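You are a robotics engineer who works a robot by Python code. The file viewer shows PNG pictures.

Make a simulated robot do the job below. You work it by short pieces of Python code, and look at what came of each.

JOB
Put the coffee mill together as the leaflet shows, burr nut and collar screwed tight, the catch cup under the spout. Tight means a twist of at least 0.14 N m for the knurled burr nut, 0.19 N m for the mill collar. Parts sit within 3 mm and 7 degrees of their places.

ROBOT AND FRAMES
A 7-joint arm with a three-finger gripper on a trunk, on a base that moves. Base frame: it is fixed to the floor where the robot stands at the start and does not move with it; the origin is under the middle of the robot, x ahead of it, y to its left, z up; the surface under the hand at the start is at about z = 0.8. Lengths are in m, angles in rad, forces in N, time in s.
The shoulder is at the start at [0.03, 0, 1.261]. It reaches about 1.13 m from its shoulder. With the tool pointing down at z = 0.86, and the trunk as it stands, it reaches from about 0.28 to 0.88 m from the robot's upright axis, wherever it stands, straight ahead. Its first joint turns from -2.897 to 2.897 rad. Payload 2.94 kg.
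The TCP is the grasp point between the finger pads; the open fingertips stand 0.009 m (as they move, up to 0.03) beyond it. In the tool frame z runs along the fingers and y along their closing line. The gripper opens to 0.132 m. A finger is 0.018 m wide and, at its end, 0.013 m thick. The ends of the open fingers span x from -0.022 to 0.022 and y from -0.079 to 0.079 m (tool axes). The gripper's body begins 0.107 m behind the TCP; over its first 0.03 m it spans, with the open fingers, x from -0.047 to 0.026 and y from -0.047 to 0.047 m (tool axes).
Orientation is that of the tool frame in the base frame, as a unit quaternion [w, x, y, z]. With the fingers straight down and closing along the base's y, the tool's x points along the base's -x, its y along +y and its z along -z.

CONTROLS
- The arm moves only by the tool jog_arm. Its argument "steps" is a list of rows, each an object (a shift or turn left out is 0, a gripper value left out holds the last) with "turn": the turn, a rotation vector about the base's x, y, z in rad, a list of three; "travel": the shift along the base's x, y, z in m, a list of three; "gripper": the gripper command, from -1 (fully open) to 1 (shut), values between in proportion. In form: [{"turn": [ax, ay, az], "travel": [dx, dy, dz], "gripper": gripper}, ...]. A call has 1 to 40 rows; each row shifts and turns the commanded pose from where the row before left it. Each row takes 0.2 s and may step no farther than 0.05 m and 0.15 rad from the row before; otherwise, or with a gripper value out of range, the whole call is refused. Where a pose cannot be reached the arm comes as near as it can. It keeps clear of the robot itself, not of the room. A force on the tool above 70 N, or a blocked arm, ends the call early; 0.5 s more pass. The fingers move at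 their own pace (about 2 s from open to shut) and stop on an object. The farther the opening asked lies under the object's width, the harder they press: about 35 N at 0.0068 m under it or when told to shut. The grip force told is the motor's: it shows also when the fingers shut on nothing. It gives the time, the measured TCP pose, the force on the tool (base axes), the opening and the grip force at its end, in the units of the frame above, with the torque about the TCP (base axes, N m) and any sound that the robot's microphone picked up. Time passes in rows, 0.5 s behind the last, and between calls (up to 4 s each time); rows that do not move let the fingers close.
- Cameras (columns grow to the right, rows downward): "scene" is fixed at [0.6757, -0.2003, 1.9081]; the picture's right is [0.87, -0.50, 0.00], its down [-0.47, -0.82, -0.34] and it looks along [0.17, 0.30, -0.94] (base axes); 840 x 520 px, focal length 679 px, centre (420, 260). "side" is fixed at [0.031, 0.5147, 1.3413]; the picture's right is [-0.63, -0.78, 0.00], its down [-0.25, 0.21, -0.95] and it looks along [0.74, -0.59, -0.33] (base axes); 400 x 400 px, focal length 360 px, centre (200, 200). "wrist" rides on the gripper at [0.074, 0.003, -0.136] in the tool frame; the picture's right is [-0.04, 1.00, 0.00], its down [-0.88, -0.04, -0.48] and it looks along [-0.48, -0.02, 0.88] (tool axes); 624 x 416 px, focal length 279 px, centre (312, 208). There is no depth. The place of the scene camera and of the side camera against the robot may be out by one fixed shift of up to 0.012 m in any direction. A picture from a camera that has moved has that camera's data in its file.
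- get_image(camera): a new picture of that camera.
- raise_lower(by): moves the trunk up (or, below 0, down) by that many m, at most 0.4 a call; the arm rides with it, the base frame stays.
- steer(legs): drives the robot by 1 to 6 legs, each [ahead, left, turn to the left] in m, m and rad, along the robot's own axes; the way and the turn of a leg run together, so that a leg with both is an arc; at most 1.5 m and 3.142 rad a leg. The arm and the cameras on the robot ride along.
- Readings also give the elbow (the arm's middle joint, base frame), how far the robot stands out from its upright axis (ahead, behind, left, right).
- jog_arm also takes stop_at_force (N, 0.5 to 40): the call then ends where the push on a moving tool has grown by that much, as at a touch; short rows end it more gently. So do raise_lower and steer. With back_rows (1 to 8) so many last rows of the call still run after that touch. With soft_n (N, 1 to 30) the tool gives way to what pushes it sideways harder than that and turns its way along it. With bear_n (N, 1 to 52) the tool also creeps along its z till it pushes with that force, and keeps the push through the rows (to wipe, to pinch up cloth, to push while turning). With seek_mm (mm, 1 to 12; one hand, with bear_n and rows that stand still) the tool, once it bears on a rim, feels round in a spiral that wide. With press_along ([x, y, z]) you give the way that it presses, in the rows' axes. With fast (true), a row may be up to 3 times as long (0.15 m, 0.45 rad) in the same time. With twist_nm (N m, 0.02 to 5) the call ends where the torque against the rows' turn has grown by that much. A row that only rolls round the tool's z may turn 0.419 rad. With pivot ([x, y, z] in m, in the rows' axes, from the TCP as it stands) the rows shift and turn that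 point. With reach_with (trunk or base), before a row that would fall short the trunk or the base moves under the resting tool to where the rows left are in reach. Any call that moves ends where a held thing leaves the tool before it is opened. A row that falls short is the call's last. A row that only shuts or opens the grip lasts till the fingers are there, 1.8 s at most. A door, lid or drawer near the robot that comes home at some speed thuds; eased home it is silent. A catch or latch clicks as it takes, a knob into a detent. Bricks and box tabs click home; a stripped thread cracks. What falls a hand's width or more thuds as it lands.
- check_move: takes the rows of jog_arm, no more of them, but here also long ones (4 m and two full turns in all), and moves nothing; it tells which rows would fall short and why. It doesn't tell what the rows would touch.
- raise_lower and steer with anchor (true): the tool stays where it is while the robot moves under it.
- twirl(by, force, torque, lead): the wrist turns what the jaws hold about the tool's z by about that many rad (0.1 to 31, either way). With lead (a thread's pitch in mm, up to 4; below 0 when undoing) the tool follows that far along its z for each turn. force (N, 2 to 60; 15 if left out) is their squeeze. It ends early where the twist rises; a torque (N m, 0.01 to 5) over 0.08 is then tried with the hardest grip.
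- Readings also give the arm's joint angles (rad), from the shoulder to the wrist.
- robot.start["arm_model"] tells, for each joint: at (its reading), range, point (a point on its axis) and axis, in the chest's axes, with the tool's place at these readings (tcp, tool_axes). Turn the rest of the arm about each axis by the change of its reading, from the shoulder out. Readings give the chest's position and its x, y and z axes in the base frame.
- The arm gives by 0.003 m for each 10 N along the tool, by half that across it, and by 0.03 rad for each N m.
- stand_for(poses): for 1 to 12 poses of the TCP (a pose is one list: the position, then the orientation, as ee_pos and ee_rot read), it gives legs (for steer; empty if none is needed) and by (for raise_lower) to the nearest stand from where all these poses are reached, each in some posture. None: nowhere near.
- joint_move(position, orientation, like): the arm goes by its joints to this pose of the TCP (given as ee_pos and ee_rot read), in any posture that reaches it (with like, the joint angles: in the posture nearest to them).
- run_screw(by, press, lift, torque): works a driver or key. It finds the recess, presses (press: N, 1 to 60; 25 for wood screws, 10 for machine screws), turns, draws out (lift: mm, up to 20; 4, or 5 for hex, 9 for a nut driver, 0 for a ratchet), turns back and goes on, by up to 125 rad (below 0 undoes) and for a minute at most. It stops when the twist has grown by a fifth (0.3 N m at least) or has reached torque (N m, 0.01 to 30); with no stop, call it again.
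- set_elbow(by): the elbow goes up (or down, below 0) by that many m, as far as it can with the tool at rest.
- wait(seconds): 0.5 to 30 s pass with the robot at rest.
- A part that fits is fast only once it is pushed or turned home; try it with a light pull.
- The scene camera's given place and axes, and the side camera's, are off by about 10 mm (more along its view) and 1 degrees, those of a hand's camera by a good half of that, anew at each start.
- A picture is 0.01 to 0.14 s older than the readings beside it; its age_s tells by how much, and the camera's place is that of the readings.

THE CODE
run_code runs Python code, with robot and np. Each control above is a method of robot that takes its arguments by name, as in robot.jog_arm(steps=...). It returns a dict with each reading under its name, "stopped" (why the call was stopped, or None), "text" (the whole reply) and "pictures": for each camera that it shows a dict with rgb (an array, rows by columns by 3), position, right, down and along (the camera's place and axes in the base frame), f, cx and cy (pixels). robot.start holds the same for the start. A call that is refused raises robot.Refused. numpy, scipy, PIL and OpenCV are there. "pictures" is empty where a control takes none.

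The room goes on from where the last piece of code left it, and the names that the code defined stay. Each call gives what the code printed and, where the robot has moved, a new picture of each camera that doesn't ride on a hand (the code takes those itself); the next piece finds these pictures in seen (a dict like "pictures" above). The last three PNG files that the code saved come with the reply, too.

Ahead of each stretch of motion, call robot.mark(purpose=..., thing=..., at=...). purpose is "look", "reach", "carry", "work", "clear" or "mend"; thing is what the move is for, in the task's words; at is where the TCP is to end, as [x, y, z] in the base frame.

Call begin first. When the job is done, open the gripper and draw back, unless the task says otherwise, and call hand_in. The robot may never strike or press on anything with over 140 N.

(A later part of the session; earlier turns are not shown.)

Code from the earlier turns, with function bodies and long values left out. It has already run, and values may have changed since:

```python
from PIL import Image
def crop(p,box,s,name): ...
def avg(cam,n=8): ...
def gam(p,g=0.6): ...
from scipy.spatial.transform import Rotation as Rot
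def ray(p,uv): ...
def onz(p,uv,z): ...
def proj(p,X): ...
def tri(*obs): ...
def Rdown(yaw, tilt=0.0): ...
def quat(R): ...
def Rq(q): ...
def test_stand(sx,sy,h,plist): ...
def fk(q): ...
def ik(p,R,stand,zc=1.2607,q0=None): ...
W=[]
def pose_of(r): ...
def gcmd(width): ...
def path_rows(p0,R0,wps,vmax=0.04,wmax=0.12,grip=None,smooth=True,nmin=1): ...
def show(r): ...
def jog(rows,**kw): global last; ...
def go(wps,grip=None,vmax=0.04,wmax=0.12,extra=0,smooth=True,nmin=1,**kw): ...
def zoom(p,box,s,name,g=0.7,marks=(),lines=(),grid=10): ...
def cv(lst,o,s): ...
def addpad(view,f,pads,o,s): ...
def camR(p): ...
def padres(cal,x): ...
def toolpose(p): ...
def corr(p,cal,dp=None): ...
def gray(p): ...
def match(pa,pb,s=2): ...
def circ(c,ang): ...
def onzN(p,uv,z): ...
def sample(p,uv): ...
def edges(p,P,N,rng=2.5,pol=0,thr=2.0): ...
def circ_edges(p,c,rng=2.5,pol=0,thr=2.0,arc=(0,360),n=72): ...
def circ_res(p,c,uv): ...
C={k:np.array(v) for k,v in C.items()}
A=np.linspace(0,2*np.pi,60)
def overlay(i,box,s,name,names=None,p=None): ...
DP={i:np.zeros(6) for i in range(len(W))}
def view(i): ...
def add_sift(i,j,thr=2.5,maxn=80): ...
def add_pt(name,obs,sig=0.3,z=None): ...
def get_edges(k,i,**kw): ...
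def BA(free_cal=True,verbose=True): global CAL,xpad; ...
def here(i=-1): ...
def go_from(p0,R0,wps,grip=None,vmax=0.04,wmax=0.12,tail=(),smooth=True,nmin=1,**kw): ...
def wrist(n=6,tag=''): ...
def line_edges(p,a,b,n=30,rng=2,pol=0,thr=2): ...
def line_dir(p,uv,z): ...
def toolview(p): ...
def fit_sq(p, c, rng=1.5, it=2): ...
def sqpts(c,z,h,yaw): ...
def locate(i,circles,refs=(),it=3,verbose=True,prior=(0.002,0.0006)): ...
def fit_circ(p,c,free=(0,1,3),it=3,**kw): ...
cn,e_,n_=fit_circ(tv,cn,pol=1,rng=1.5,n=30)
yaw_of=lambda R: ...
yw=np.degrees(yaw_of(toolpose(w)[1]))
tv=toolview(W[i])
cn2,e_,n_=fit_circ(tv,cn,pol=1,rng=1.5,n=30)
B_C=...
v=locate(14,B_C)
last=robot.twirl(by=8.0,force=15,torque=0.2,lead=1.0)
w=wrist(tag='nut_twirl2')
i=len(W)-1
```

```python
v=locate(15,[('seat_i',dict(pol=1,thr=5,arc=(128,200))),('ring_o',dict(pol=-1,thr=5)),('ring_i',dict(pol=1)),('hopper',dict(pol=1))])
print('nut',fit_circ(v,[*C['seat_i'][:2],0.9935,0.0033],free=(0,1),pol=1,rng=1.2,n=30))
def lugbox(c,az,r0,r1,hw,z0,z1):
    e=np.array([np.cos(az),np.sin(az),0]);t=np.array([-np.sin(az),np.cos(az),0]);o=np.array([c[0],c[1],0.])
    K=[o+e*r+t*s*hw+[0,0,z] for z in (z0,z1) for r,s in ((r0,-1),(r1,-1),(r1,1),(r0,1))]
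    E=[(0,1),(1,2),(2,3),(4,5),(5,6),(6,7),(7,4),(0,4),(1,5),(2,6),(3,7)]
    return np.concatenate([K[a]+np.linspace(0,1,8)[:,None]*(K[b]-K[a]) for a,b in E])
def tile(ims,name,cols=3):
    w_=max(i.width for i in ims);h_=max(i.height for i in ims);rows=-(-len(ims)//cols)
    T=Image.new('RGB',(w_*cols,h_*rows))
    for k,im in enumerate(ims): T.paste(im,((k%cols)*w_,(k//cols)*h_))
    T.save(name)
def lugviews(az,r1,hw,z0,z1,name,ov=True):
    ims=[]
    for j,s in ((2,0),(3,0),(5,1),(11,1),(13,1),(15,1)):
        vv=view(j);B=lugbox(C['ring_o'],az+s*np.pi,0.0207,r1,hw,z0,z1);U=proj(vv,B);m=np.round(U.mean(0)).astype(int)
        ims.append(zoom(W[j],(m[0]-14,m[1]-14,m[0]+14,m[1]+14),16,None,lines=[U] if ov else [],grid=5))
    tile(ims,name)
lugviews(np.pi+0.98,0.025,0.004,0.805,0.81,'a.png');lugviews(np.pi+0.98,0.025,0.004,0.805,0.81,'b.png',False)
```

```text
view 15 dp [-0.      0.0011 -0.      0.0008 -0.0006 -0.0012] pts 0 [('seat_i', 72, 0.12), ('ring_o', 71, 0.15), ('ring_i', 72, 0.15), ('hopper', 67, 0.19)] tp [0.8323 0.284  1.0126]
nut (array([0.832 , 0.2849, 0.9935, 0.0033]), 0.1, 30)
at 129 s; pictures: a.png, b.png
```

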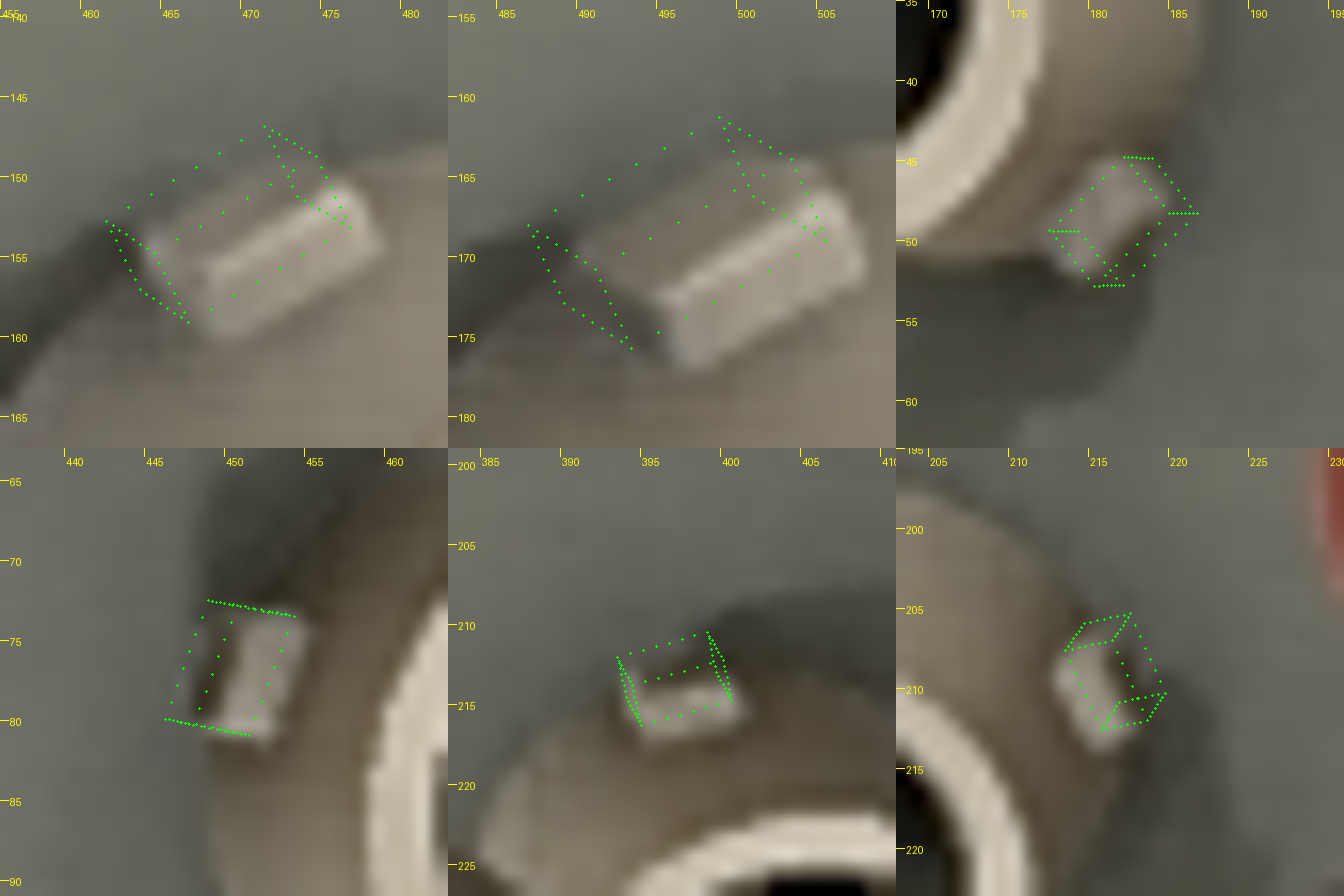

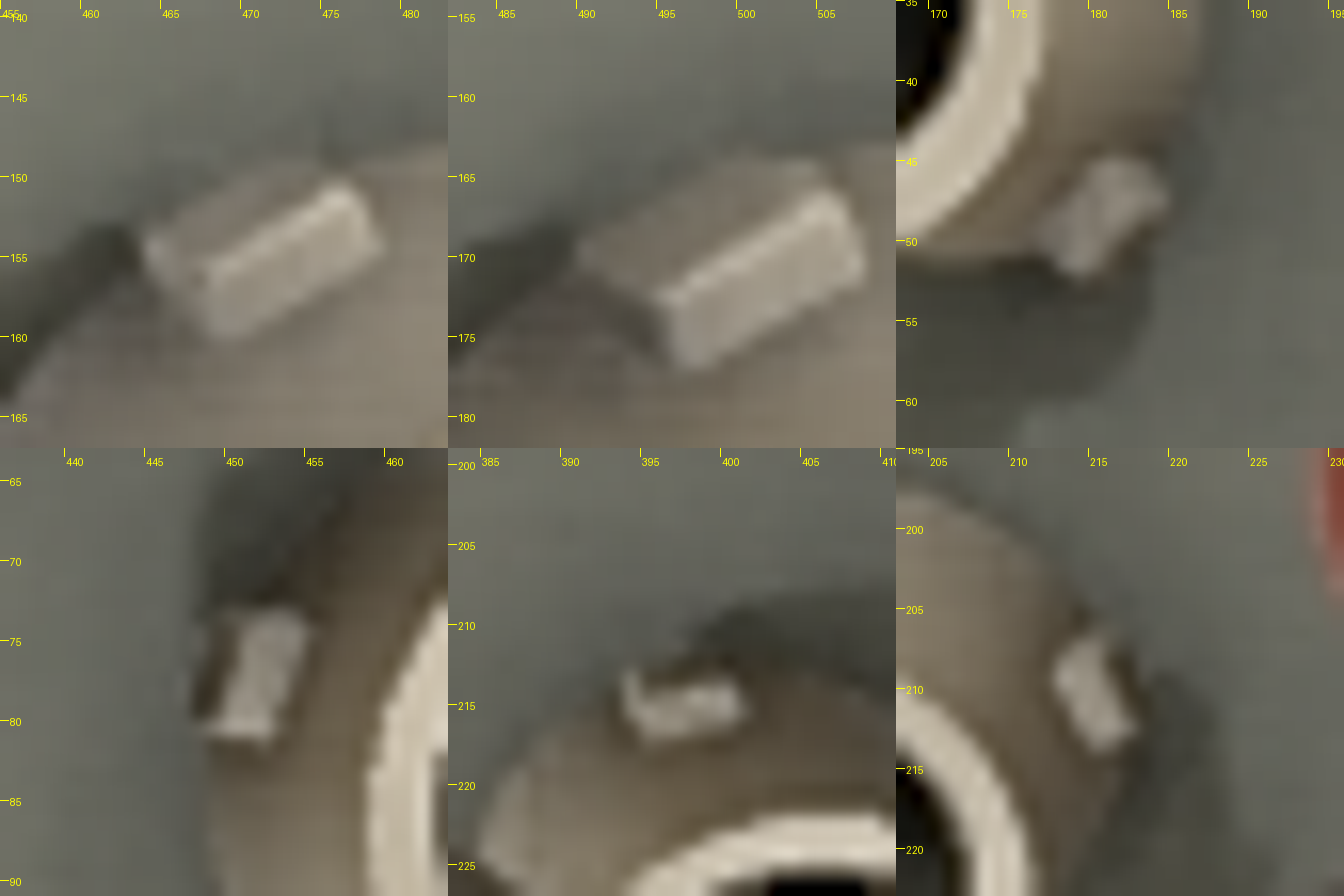

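```python
robot.mark(purpose='reach',thing='ring burr',at=[0.7976,0.0963,0.847])
p0,R0=view(15)['tp'],view(15)['tR']
go_from(p0,R0,[([0.832,0.283,1.062],Rdown(-0.62)),([0.803,0.12,1.04],Rdown(0.45)),([0.7978,0.0963,0.96],Rdown(0.9)),([0.7978,0.0963,0.885],Rdown(0.98))],grip=gcmd(0.060),vmax=0.035,wmax=0.135)
w=wrist(tag='ring_near'); crop(w,(0,0,624,416),2,'a.png'); i=len(W)-1
v=locate(i,[('ring_o',dict(pol=-1,thr=5)),('ring_i',dict(pol=1,arc=(140,330))),('collar_o',dict(pol=1,thr=3,arc=(-10,100)))])
print(Rot.from_matrix(v['tR']@Rdown(0.98).T).as_rotvec())
zoom(w,(260,120,360,220),11,'b.png',lines=[proj(v,circ(C['ring_o'],A)),proj(v,lugbox(C['ring_o'],np.pi+0.98,0.0207,0.0248,0.004,0.808,0.813))])
```

```text
t 133.2 stop: None pos [0.7963, 0.0961, 0.8861] rot [-0.002, -0.473, 0.881, 0.001] F [0.5, -0.5, 0.5] T [0.01, -0.01, -0.01] w 0.0603 gf 0.1
    joint angles: [0.377, 0.34, 0.787, 1.662, 0.0, 0.351, -0.977]
    joints allow a turn about the tool's z of: [4.014, -1.92]
view 16 dp [ 0.0006 -0.0017  0.0032  0.0017  0.0003 -0.0003] pts 0 [('ring_o', 66, 0.24), ('ring_i', 72, 0.16), ('collar_o', 62, 0.2)] tp [0.7974 0.0964 0.8853]
[-0.0023  0.0037  0.0061]
at 133 s; pictures: scene, side, a.png, b.png
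```

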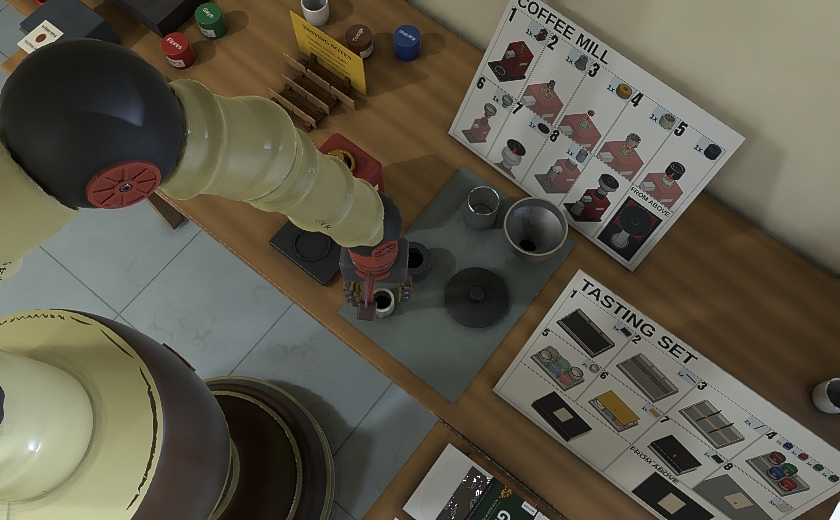

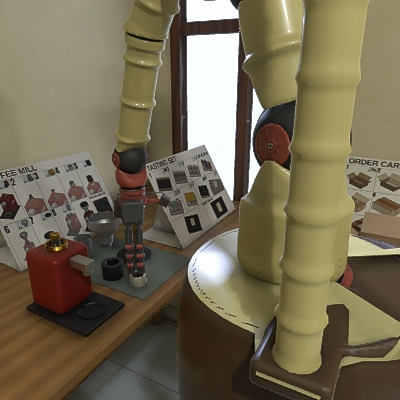

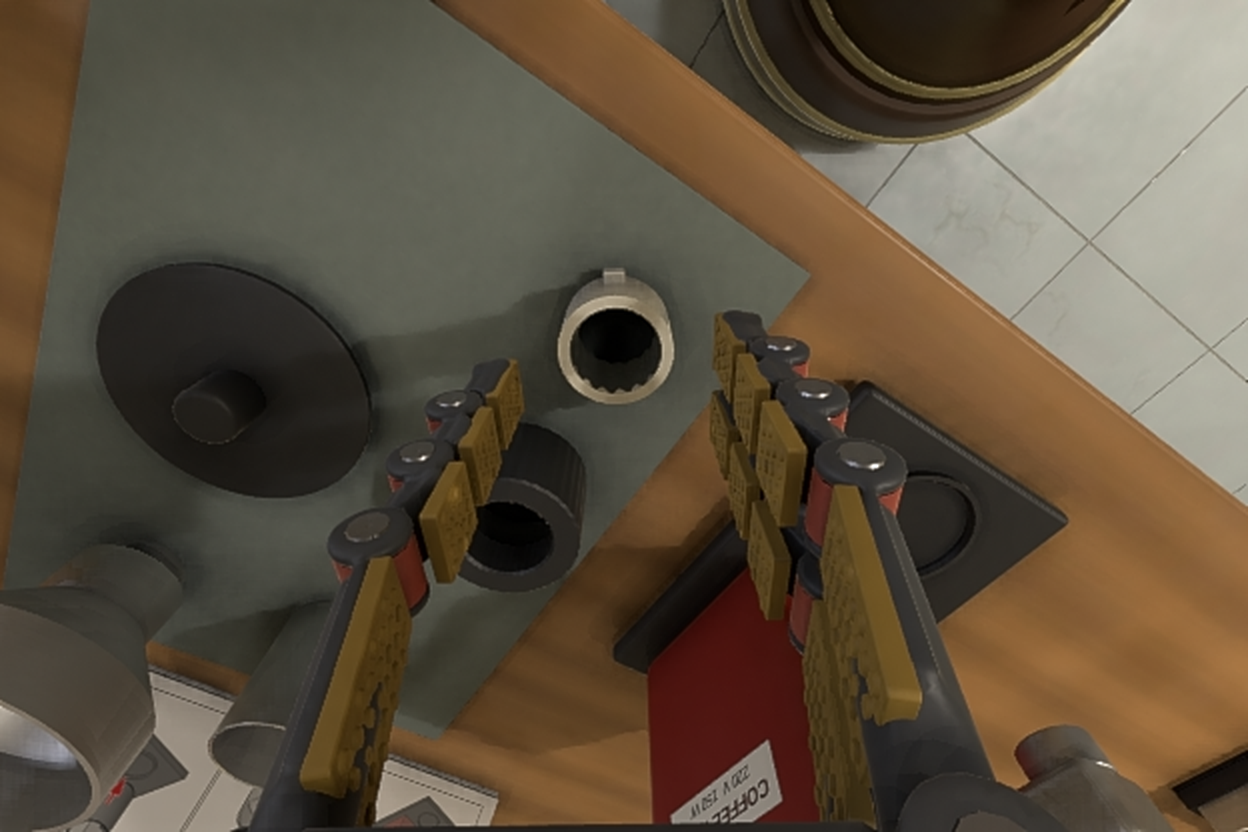

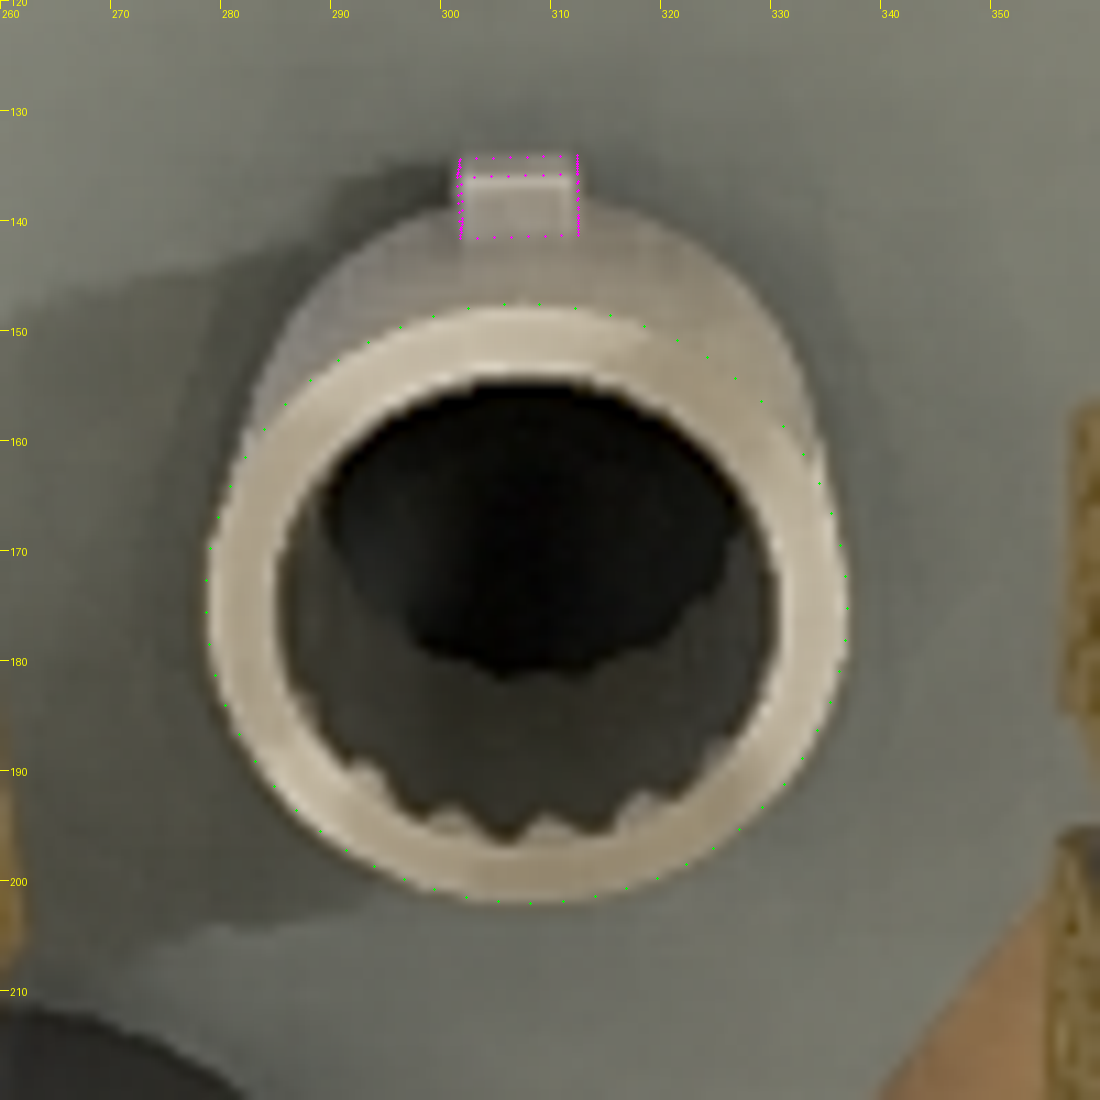

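```python
p0,R0=v['tp'],v['tR']
Rt=Rdown(0.98); tgt=np.r_[C['ring_o'][:2],0.8478]-Rt@np.array([0.0006,0.0004,0])
go_from(p0,R0,[(tgt,Rt)],vmax=0.014,tail=[{},{'gripper':gcmd(0.035)},{}])
w=wrist(tag='ring_grip'); i=len(W)-1
v=locate(i,[('lid',dict(pol=1,arc=(-130,50))),('collar_o',dict(pol=1,thr=3,arc=(-10,100)))])
zr=v['tp'][2]-C['ring_o'][2]; tv=toolview(w)
cr,e_,n_=fit_circ(tv,[0.0005,0.0004,zr,0.0165],pol=1,rng=2,arc=(-100,100)); print(cr,e_)
print(fit_circ(tv,[0.0005,0.0004,zr,0.021],pol=-1,rng=2,arc=(130,230),free=(0,)))
zoom(w,(255,135,365,245),10,'b.png',lines=[proj(tv,circ(cr,A)),proj(tv,lugbox(cr,0,0.0207,0.0248,0.004,zr+0.022,zr+0.017))])
```

```text
t 136.0 stop: None pos [0.7975, 0.0966, 0.8486] rot [-0.001, -0.47, 0.883, 0.004] F [-0.2, -0.4, 1.2] T [0.0, -0.02, 0.0] w 0.0413 gf 26.7
    mean force: [-0.13, -0.14, 0.41]
    joint angles: [0.38, 0.417, 0.812, 1.611, 0.023, 0.302, -0.995]
    joints allow a turn about the tool's z of: [4.014, -1.92]
view 17 dp [-0.0023  0.0031 -0.0009  0.0011 -0.0009  0.001 ] pts 0 [('lid', 72, 0.27), ('collar_o', 60, 0.32)] tp [0.7986 0.0967 0.8483]
[0.0006 0.0006 0.0183 0.0166] 0.15
(array([0.0006, 0.0004, 0.0183, 0.021 ]), 0.16, 65)
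at 136 s; pictures: scene, side, b.png
```

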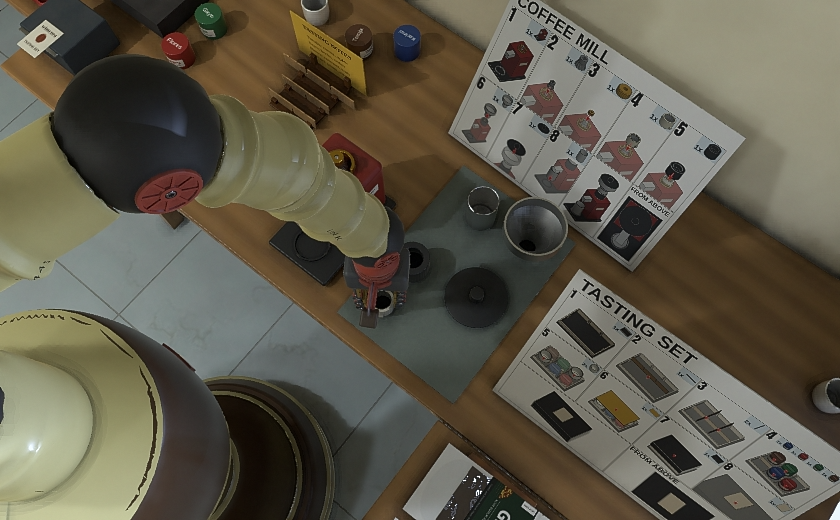

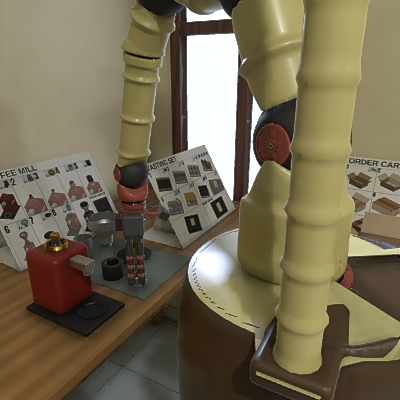

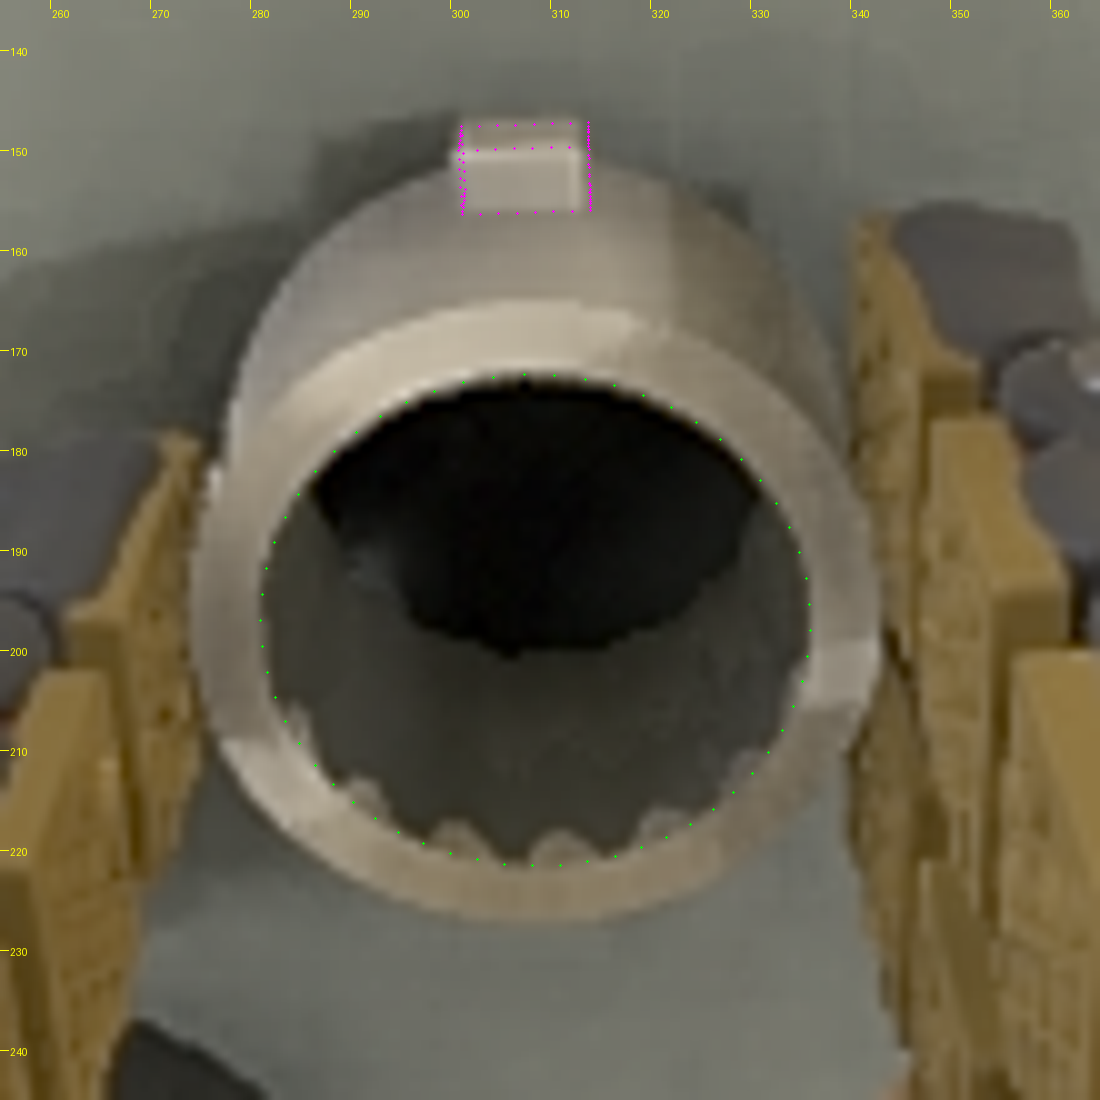

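```python
robot.mark(purpose='carry',thing='ring burr',at=[0.8318,0.2848,1.005])
az_l=-0.017
def lug_world(R): 
    e=R@np.array([np.cos(az_l),np.sin(az_l),0]); return np.arctan2(e[1],e[0])
yw=1.95; yw+= (0.378-np.pi/2)-lug_world(Rdown(yw)); print(yw)
p0,R0=v['tp'],v['tR']
Rt=Rdown(yw); tgt=np.r_[C['seat_i'][:2],1.0235]-Rt@np.r_[cr[:2],0]
go_from(p0,R0,[([0.7986,0.0967,0.91],Rdown(1.0)),([0.803,0.125,1.06],Rdown(1.35)),([0.822,0.23,1.085],Rdown(1.75)),([tgt[0],tgt[1],1.075],Rt),(tgt,Rt)],vmax=0.03,wmax=0.135)
w=wrist(tag='ring_hover'); crop(w,(0,0,624,416),2,'a.png'); i=len(W)-1; DP[i]=np.zeros(6)
print(tgt,toolpose(w)[0])
overlay(i,(250,120,370,240),9,'b.png',p=view(i),names=['seat_i'])
```

```text
1.9317963267948968
t 140.6 stop: None pos [0.8325, 0.2859, 1.023] rot [-0.004, 0.823, -0.568, -0.003] F [-0.2, -0.4, -1.0] T [0.01, 0.02, 0.0] w 0.0413 gf 26.8
    joint angles: [0.03, 0.251, 0.614, 1.602, 0.019, 0.667, -1.593]
    joints allow a turn about the tool's z of: [4.538, -1.396]
[0.8321 0.2855 1.0235] [0.8325 0.2874 1.021 ]
at 141 s; pictures: scene, side, a.png, b.png
```

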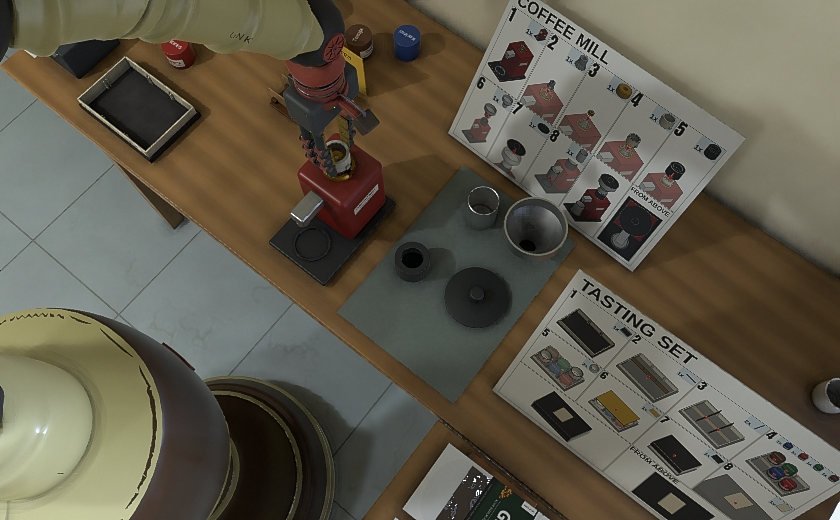

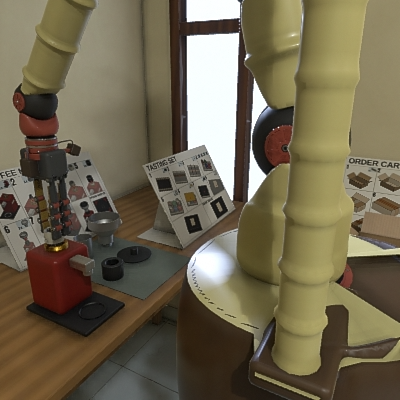

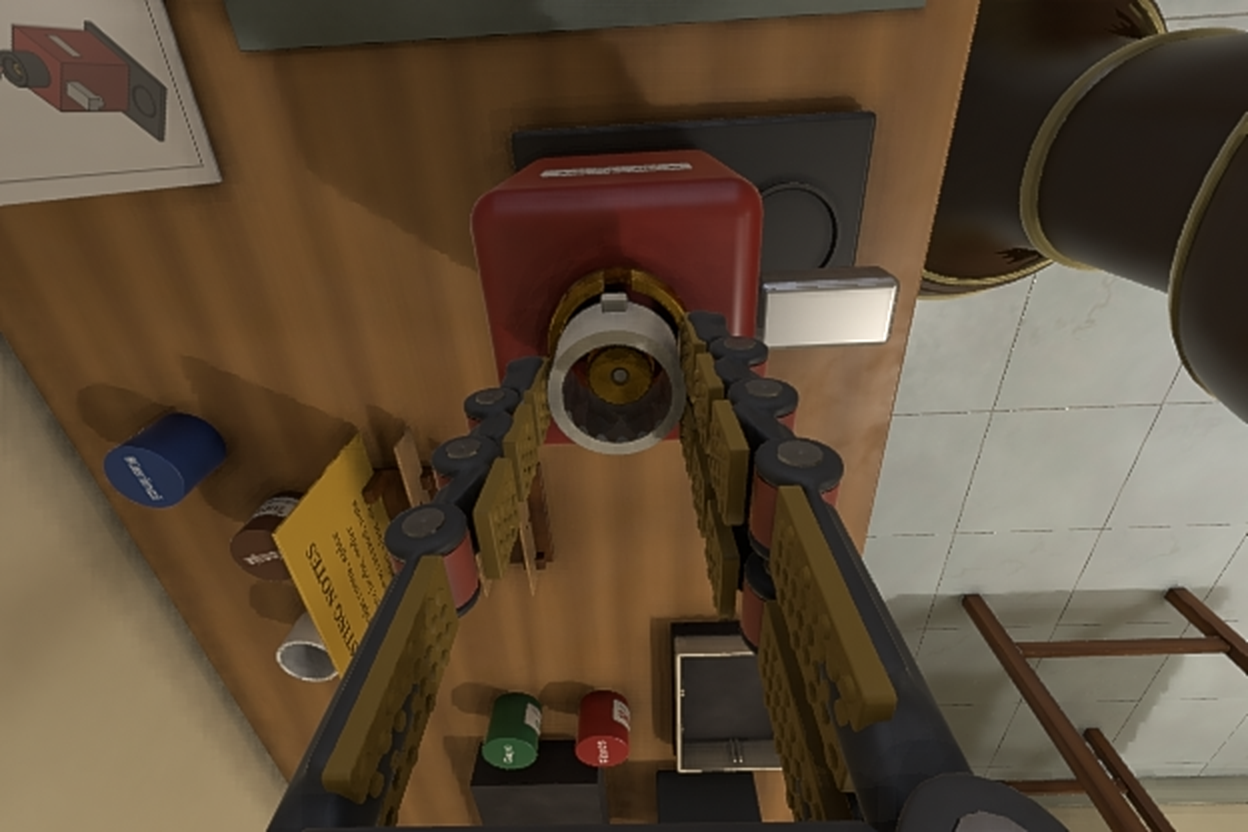

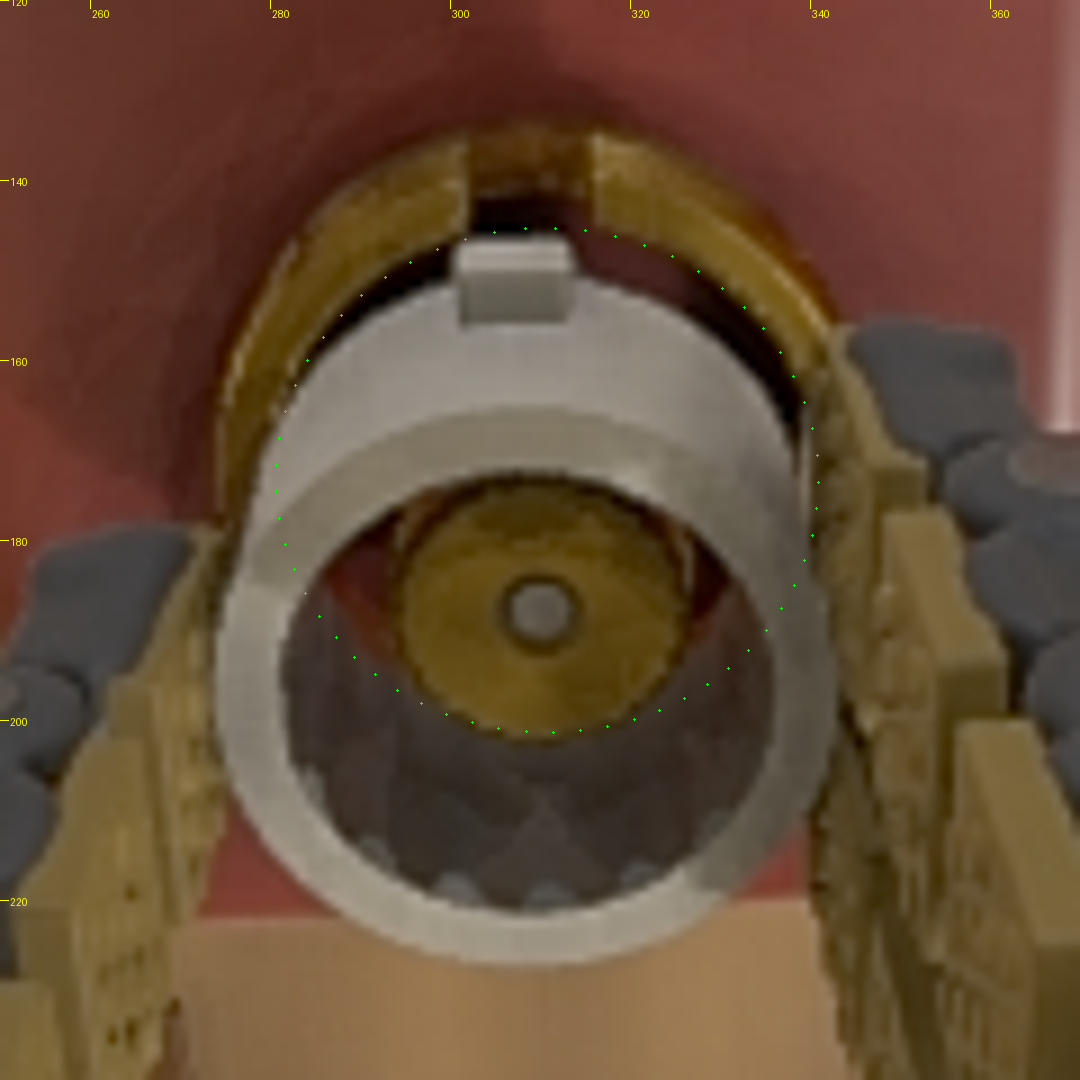

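```python
i=18
C['nut_on']=np.r_[C['seat_i'][:2],0.9935,0.0033]
yd=np.degrees(1.93)+180
RC=[('seat_i',dict(pol=1,thr=4,arc=(yd-55,yd-17),n=30)),('seat_i',dict(pol=1,thr=4,arc=(yd+17,yd+55),n=30)),('nut_on',dict(pol=1,n=30,rng=1.5))]
v=locate(i,RC,refs=(5,4,11))
tv=toolview(W[i]);cr2,e_,n_=fit_circ(tv,cr,pol=1,rng=1.5,arc=(-100,100)); print(cr2,e_)
print('tilt',Rot.from_matrix(v['tR']@Rdown(yaw_of(v['tR'])).T).as_rotvec(),yaw_of(v['tR']))
rb=v['tp']+v['tR']@[cr2[0],cr2[1],0.046]; print('ring bottom',rb,C['seat_i'])
nm=onzN(v,[(301.9,143),(315.9,142.3)],C['seat_i'][2]); m=nm.mean(0)-C['seat_i'][:3]; print('notch',np.linalg.norm(nm[0]-nm[1]),np.arctan2(m[1],m[0]))
lm=onzN(tv,[(300.6,153),(313.9,152.7)],zr+0.017); m=lm.mean(0)-cr2[:3]; print('lug',np.linalg.norm(lm[0]-lm[1]),np.arctan2(m[1],m[0]))
az_l=np.arctan2(m[1],m[0]); print(lug_world(v['tR']))
```

```text
view 18 dp [ 0.0029 -0.0007  0.0008 -0.0002  0.0002  0.0002] pts 11 [('seat_i', 30, 0.19), ('seat_i', 30, 0.14), ('nut_on', 30, 0.22)] tp [0.8323 0.2876 1.0213]
[0.0007 0.0006 0.0183 0.0166] 0.16
tilt [ 0.0132 -0.0002 -0.    ] 1.930140148833096
ring bottom [0.832  0.2874 0.9752] [0.8318 0.2848 0.9707 0.0212]
notch 0.009298370610496634 -1.19426352611681
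lug 0.00825021573122567 -0.006714710682818047
-1.2047373679320301
at 141 s; pictures: none, as the robot has not moved
```

```python
p0,R0=v['tp'],v['tR']
yw=yaw_of(R0)+0.0105
Rt=Rdown(yw); tgt=np.r_[C['seat_i'][:2],1.0205]-Rt@np.r_[cr2[:2],0]
rows=path_rows(p0,R0,[(tgt,Rt)],vmax=0.002,smooth=False)+[{}]+[{'travel':[0,0,-0.002]} for k in range(11)]
jog(rows,stop_at_force=4)
w=wrist(tag='ring_in'); i=len(W)-1
RC=[('seat_i',dict(pol=1,thr=4,arc=(yd-45,yd-17),n=30)),('seat_i',dict(pol=1,thr=4,arc=(yd+17,yd+45),n=30)),('nut_on',dict(pol=1,n=30,rng=2))]
v=locate(i,RC[2:],refs=(5,4,11))
print('tilt',Rot.from_matrix(v['tR']@Rdown(yaw_of(v['tR'])).T).as_rotvec(),yaw_of(v['tR']))
print('ring bottom',v['tp']+v['tR']@[cr2[0],cr2[1],0.046])
overlay(i,(250,120,370,240),9,'b.png',p=view(i),names=['seat_i','nut_on'])
```

```text
t 142.9 stop: stopped in row 9: the force on the tool changed by as much as was asked; the commanded pose now lies on the row's line, as far along as the tool got pos [0.8318, 0.2843, 1.0159] rot [0.0, 0.826, -0.564, 0.002] F [1.2, 0.3, -0.1] T [0.0, 0.0, 0.0] w 0.0413 gf 26.8
    joint angles: [0.026, 0.26, 0.62, 1.6, -0.003, 0.654, -1.583]
    joints allow a turn about the tool's z of: [4.538, -1.396]
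    stopped in row 9: the force on the tool changed by as much as was asked; the commanded pose now lies on the row's line, as far along as the tool got
view 19 dp [ 0.0015 -0.0006  0.0006 -0.0004 -0.0004  0.0001] pts 7 [('nut_on', 30, 0.15)] tp [0.8314 0.2851 1.0146]
tilt [-0.0014 -0.0043  0.    ] 1.9419282380049752
ring bottom [0.8313 0.2842 0.9686]
at 143 s; pictures: scene, side, b.png
```

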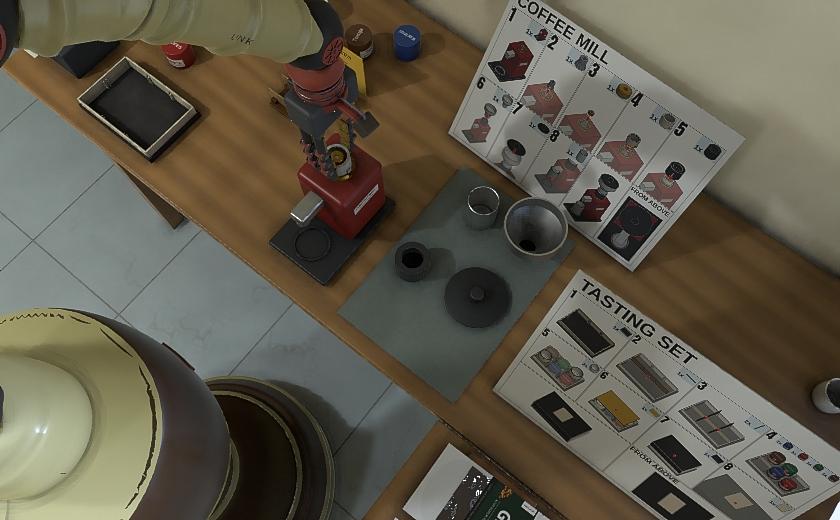

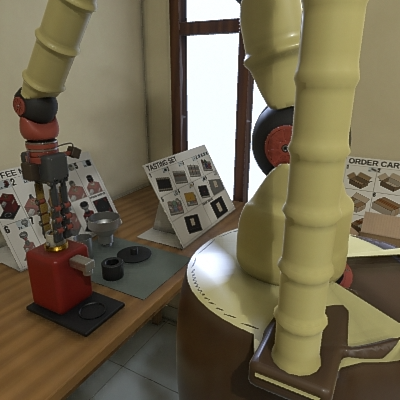

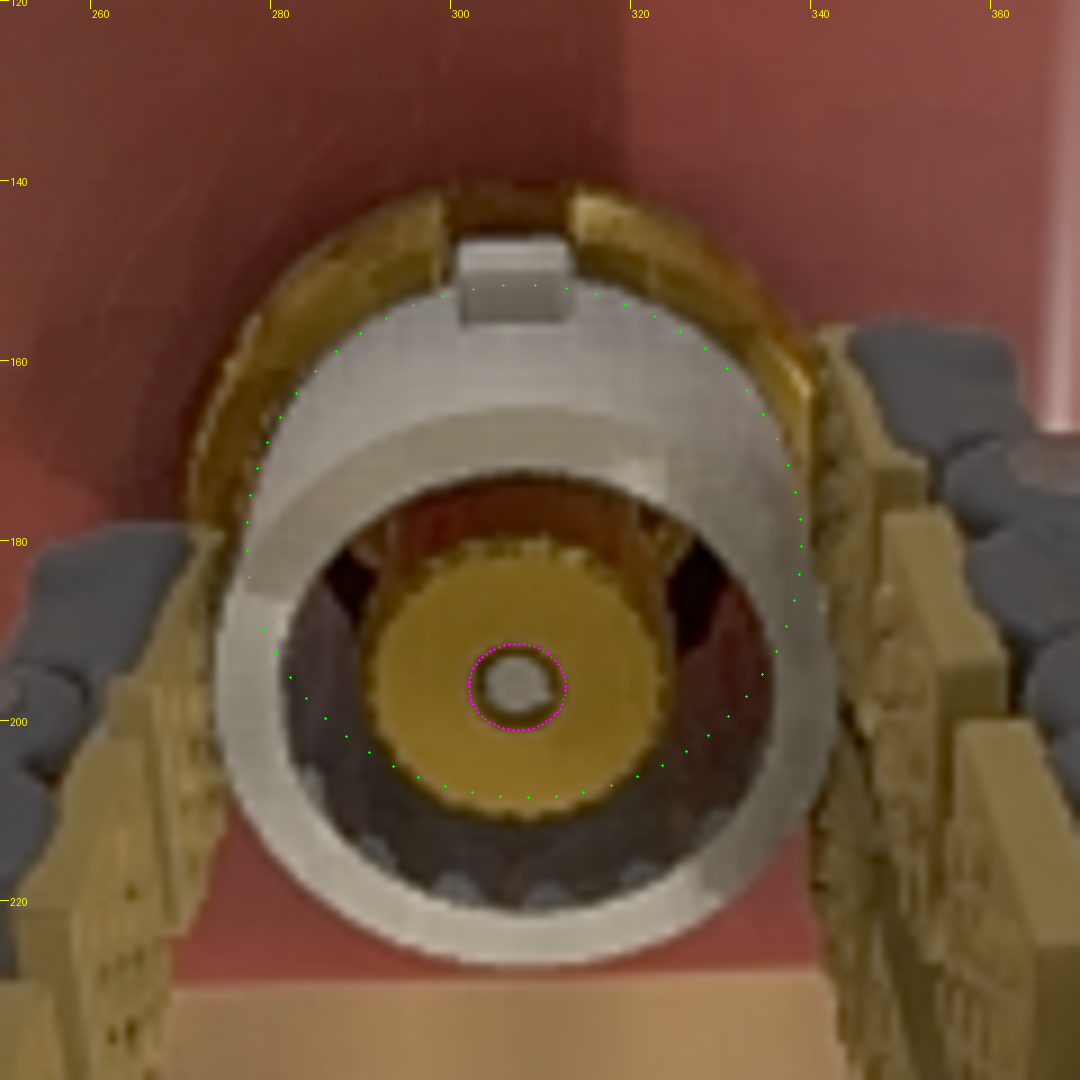

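```python
rows=[{'travel':[0.0005,0.0008,0.0006]},{}]+[{'travel':[0,0,-0.002]} for k in range(10)]
jog(rows,stop_at_force=6)
w=wrist(tag='ring_in2'); i=len(W)-1
v=locate(i,RC[2:],refs=(5,4,11))
print('tilt',Rot.from_matrix(v['tR']@Rdown(yaw_of(v['tR'])).T).as_rotvec(),yaw_of(v['tR']))
print('ring bottom',v['tp']+v['tR']@[cr2[0],cr2[1],0.046])
overlay(i,(250,120,370,240),9,'b.png',p=view(i),names=['seat_i','nut_on'])
```

```text
t 145.5 stop: stopped in row 10: the force on the tool changed by as much as was asked; the commanded pose now lies on the row's line, as far along as the tool got pos [0.8323, 0.2846, 1.0051] rot [0.001, 0.826, -0.564, 0.001] F [0.5, 0.2, 0.4] T [0.04, -0.03, 0.0] w 0.0413 gf 27.4
    joint angles: [0.024, 0.276, 0.627, 1.595, -0.003, 0.641, -1.581]
    joints allow a turn about the tool's z of: [4.538, -1.396]
    stopped in row 10: the force on the tool changed by as much as was asked; the commanded pose now lies on the row's line, as far along as the tool got
view 20 dp [ 0.0005  0.0018  0.0006 -0.0002 -0.0006 -0.    ] pts 10 [('nut_on', 30, 0.18)] tp [0.8319 0.2853 1.0051]
tilt [-0.0031  0.0006 -0.    ] 1.941825018512739
ring bottom [0.8315 0.2844 0.9591]
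at 146 s; pictures: scene, side, b.png
```

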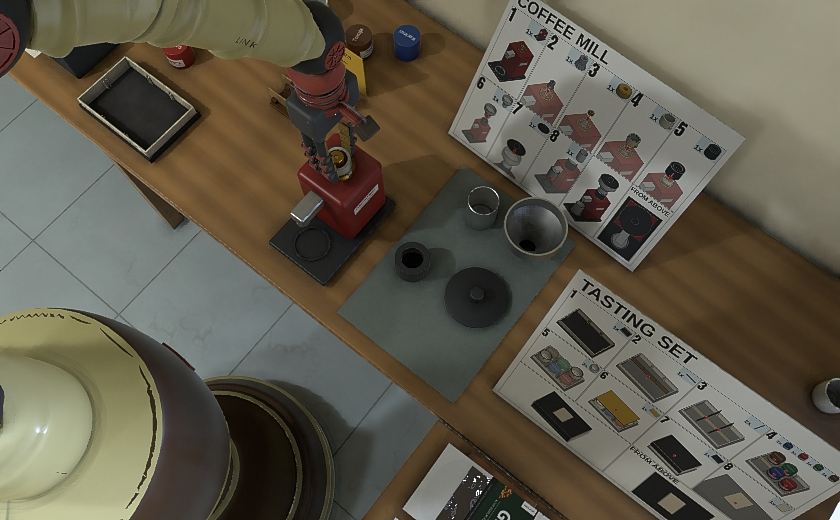

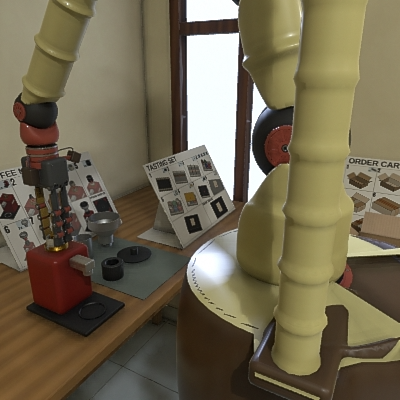

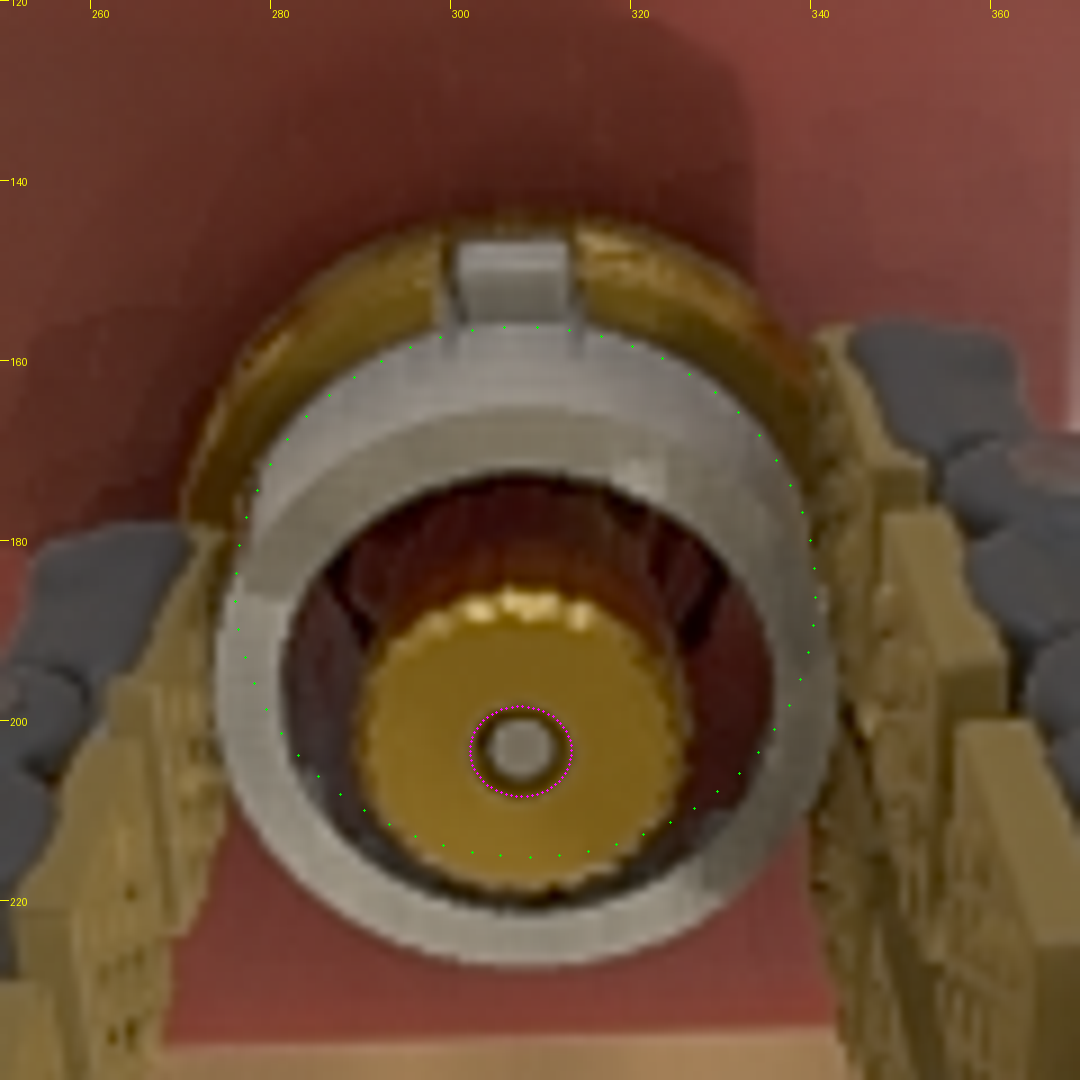

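```python
robot.mark(purpose='clear',thing='ring burr',at=[0.832,0.285,1.05])
p0,R0=v['tp'],v['tR']
jog([{'gripper':gcmd(0.054)}])
robot.mark(purpose='reach',thing='mill collar',at=[0.8767,0.1308,0.847])
go_from(p0,R0,[([0.832,0.284,1.062],None),([0.872,0.145,1.045],Rdown(1.95)),([0.877,0.131,0.97],Rdown(1.95)),([0.877,0.131,0.897],Rdown(1.95))],grip=gcmd(0.080),vmax=0.035)
w=wrist(tag='collar_near'); crop(w,(0,0,624,416),2,'a.png'); i=len(W)-1
v=locate(i,[('collar_o',dict(pol=1,thr=3,arc=(10,215))),('collar_i',dict(pol=1,thr=3,arc=(220,360)))])
print('tilt',Rot.from_matrix(v['tR']@Rdown(yaw_of(v['tR'])).T).as_rotvec(),yaw_of(v['tR']))
overlay(i,(250,110,370,230),9,'b.png',p=v,names=['collar_o','collar_i'])
```

```text
t 146.5 stop: None pos [0.832, 0.2845, 1.0048] rot [0.001, 0.825, -0.565, 0.0] F [-0.5, 0.5, 0.1] T [0.0, 0.0, 0.01] w 0.0542 gf 0.1
    mean force: [0.07, 0.06, 0.11]
    joint angles: [0.024, 0.276, 0.628, 1.595, -0.005, 0.641, -1.58]
    joints allow a turn about the tool's z of: [4.538, -1.396]
t 150.1 stop: None pos [0.878, 0.1306, 0.8958] rot [0.001, 0.828, -0.56, 0.0] F [0.0, -0.4, -0.1] T [0.02, 0.0, 0.01] w 0.0801 gf 0.1
    joint angles: [0.318, 0.471, 0.688, 1.487, -0.002, 0.492, -1.887]
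    joints allow a turn about the tool's z of: [4.887, -1.047]
view 21 dp [-0.0002  0.0002  0.     -0.0006 -0.0001  0.0015] pts 0 [('collar_o', 72, 0.2), ('collar_i', 72, 0.18)] tp [0.8772 0.1301 0.8964]
tilt [-0.0028 -0.0002 -0.    ] 1.9498119593536654
at 150 s; pictures: scene, side, a.png, b.png
```

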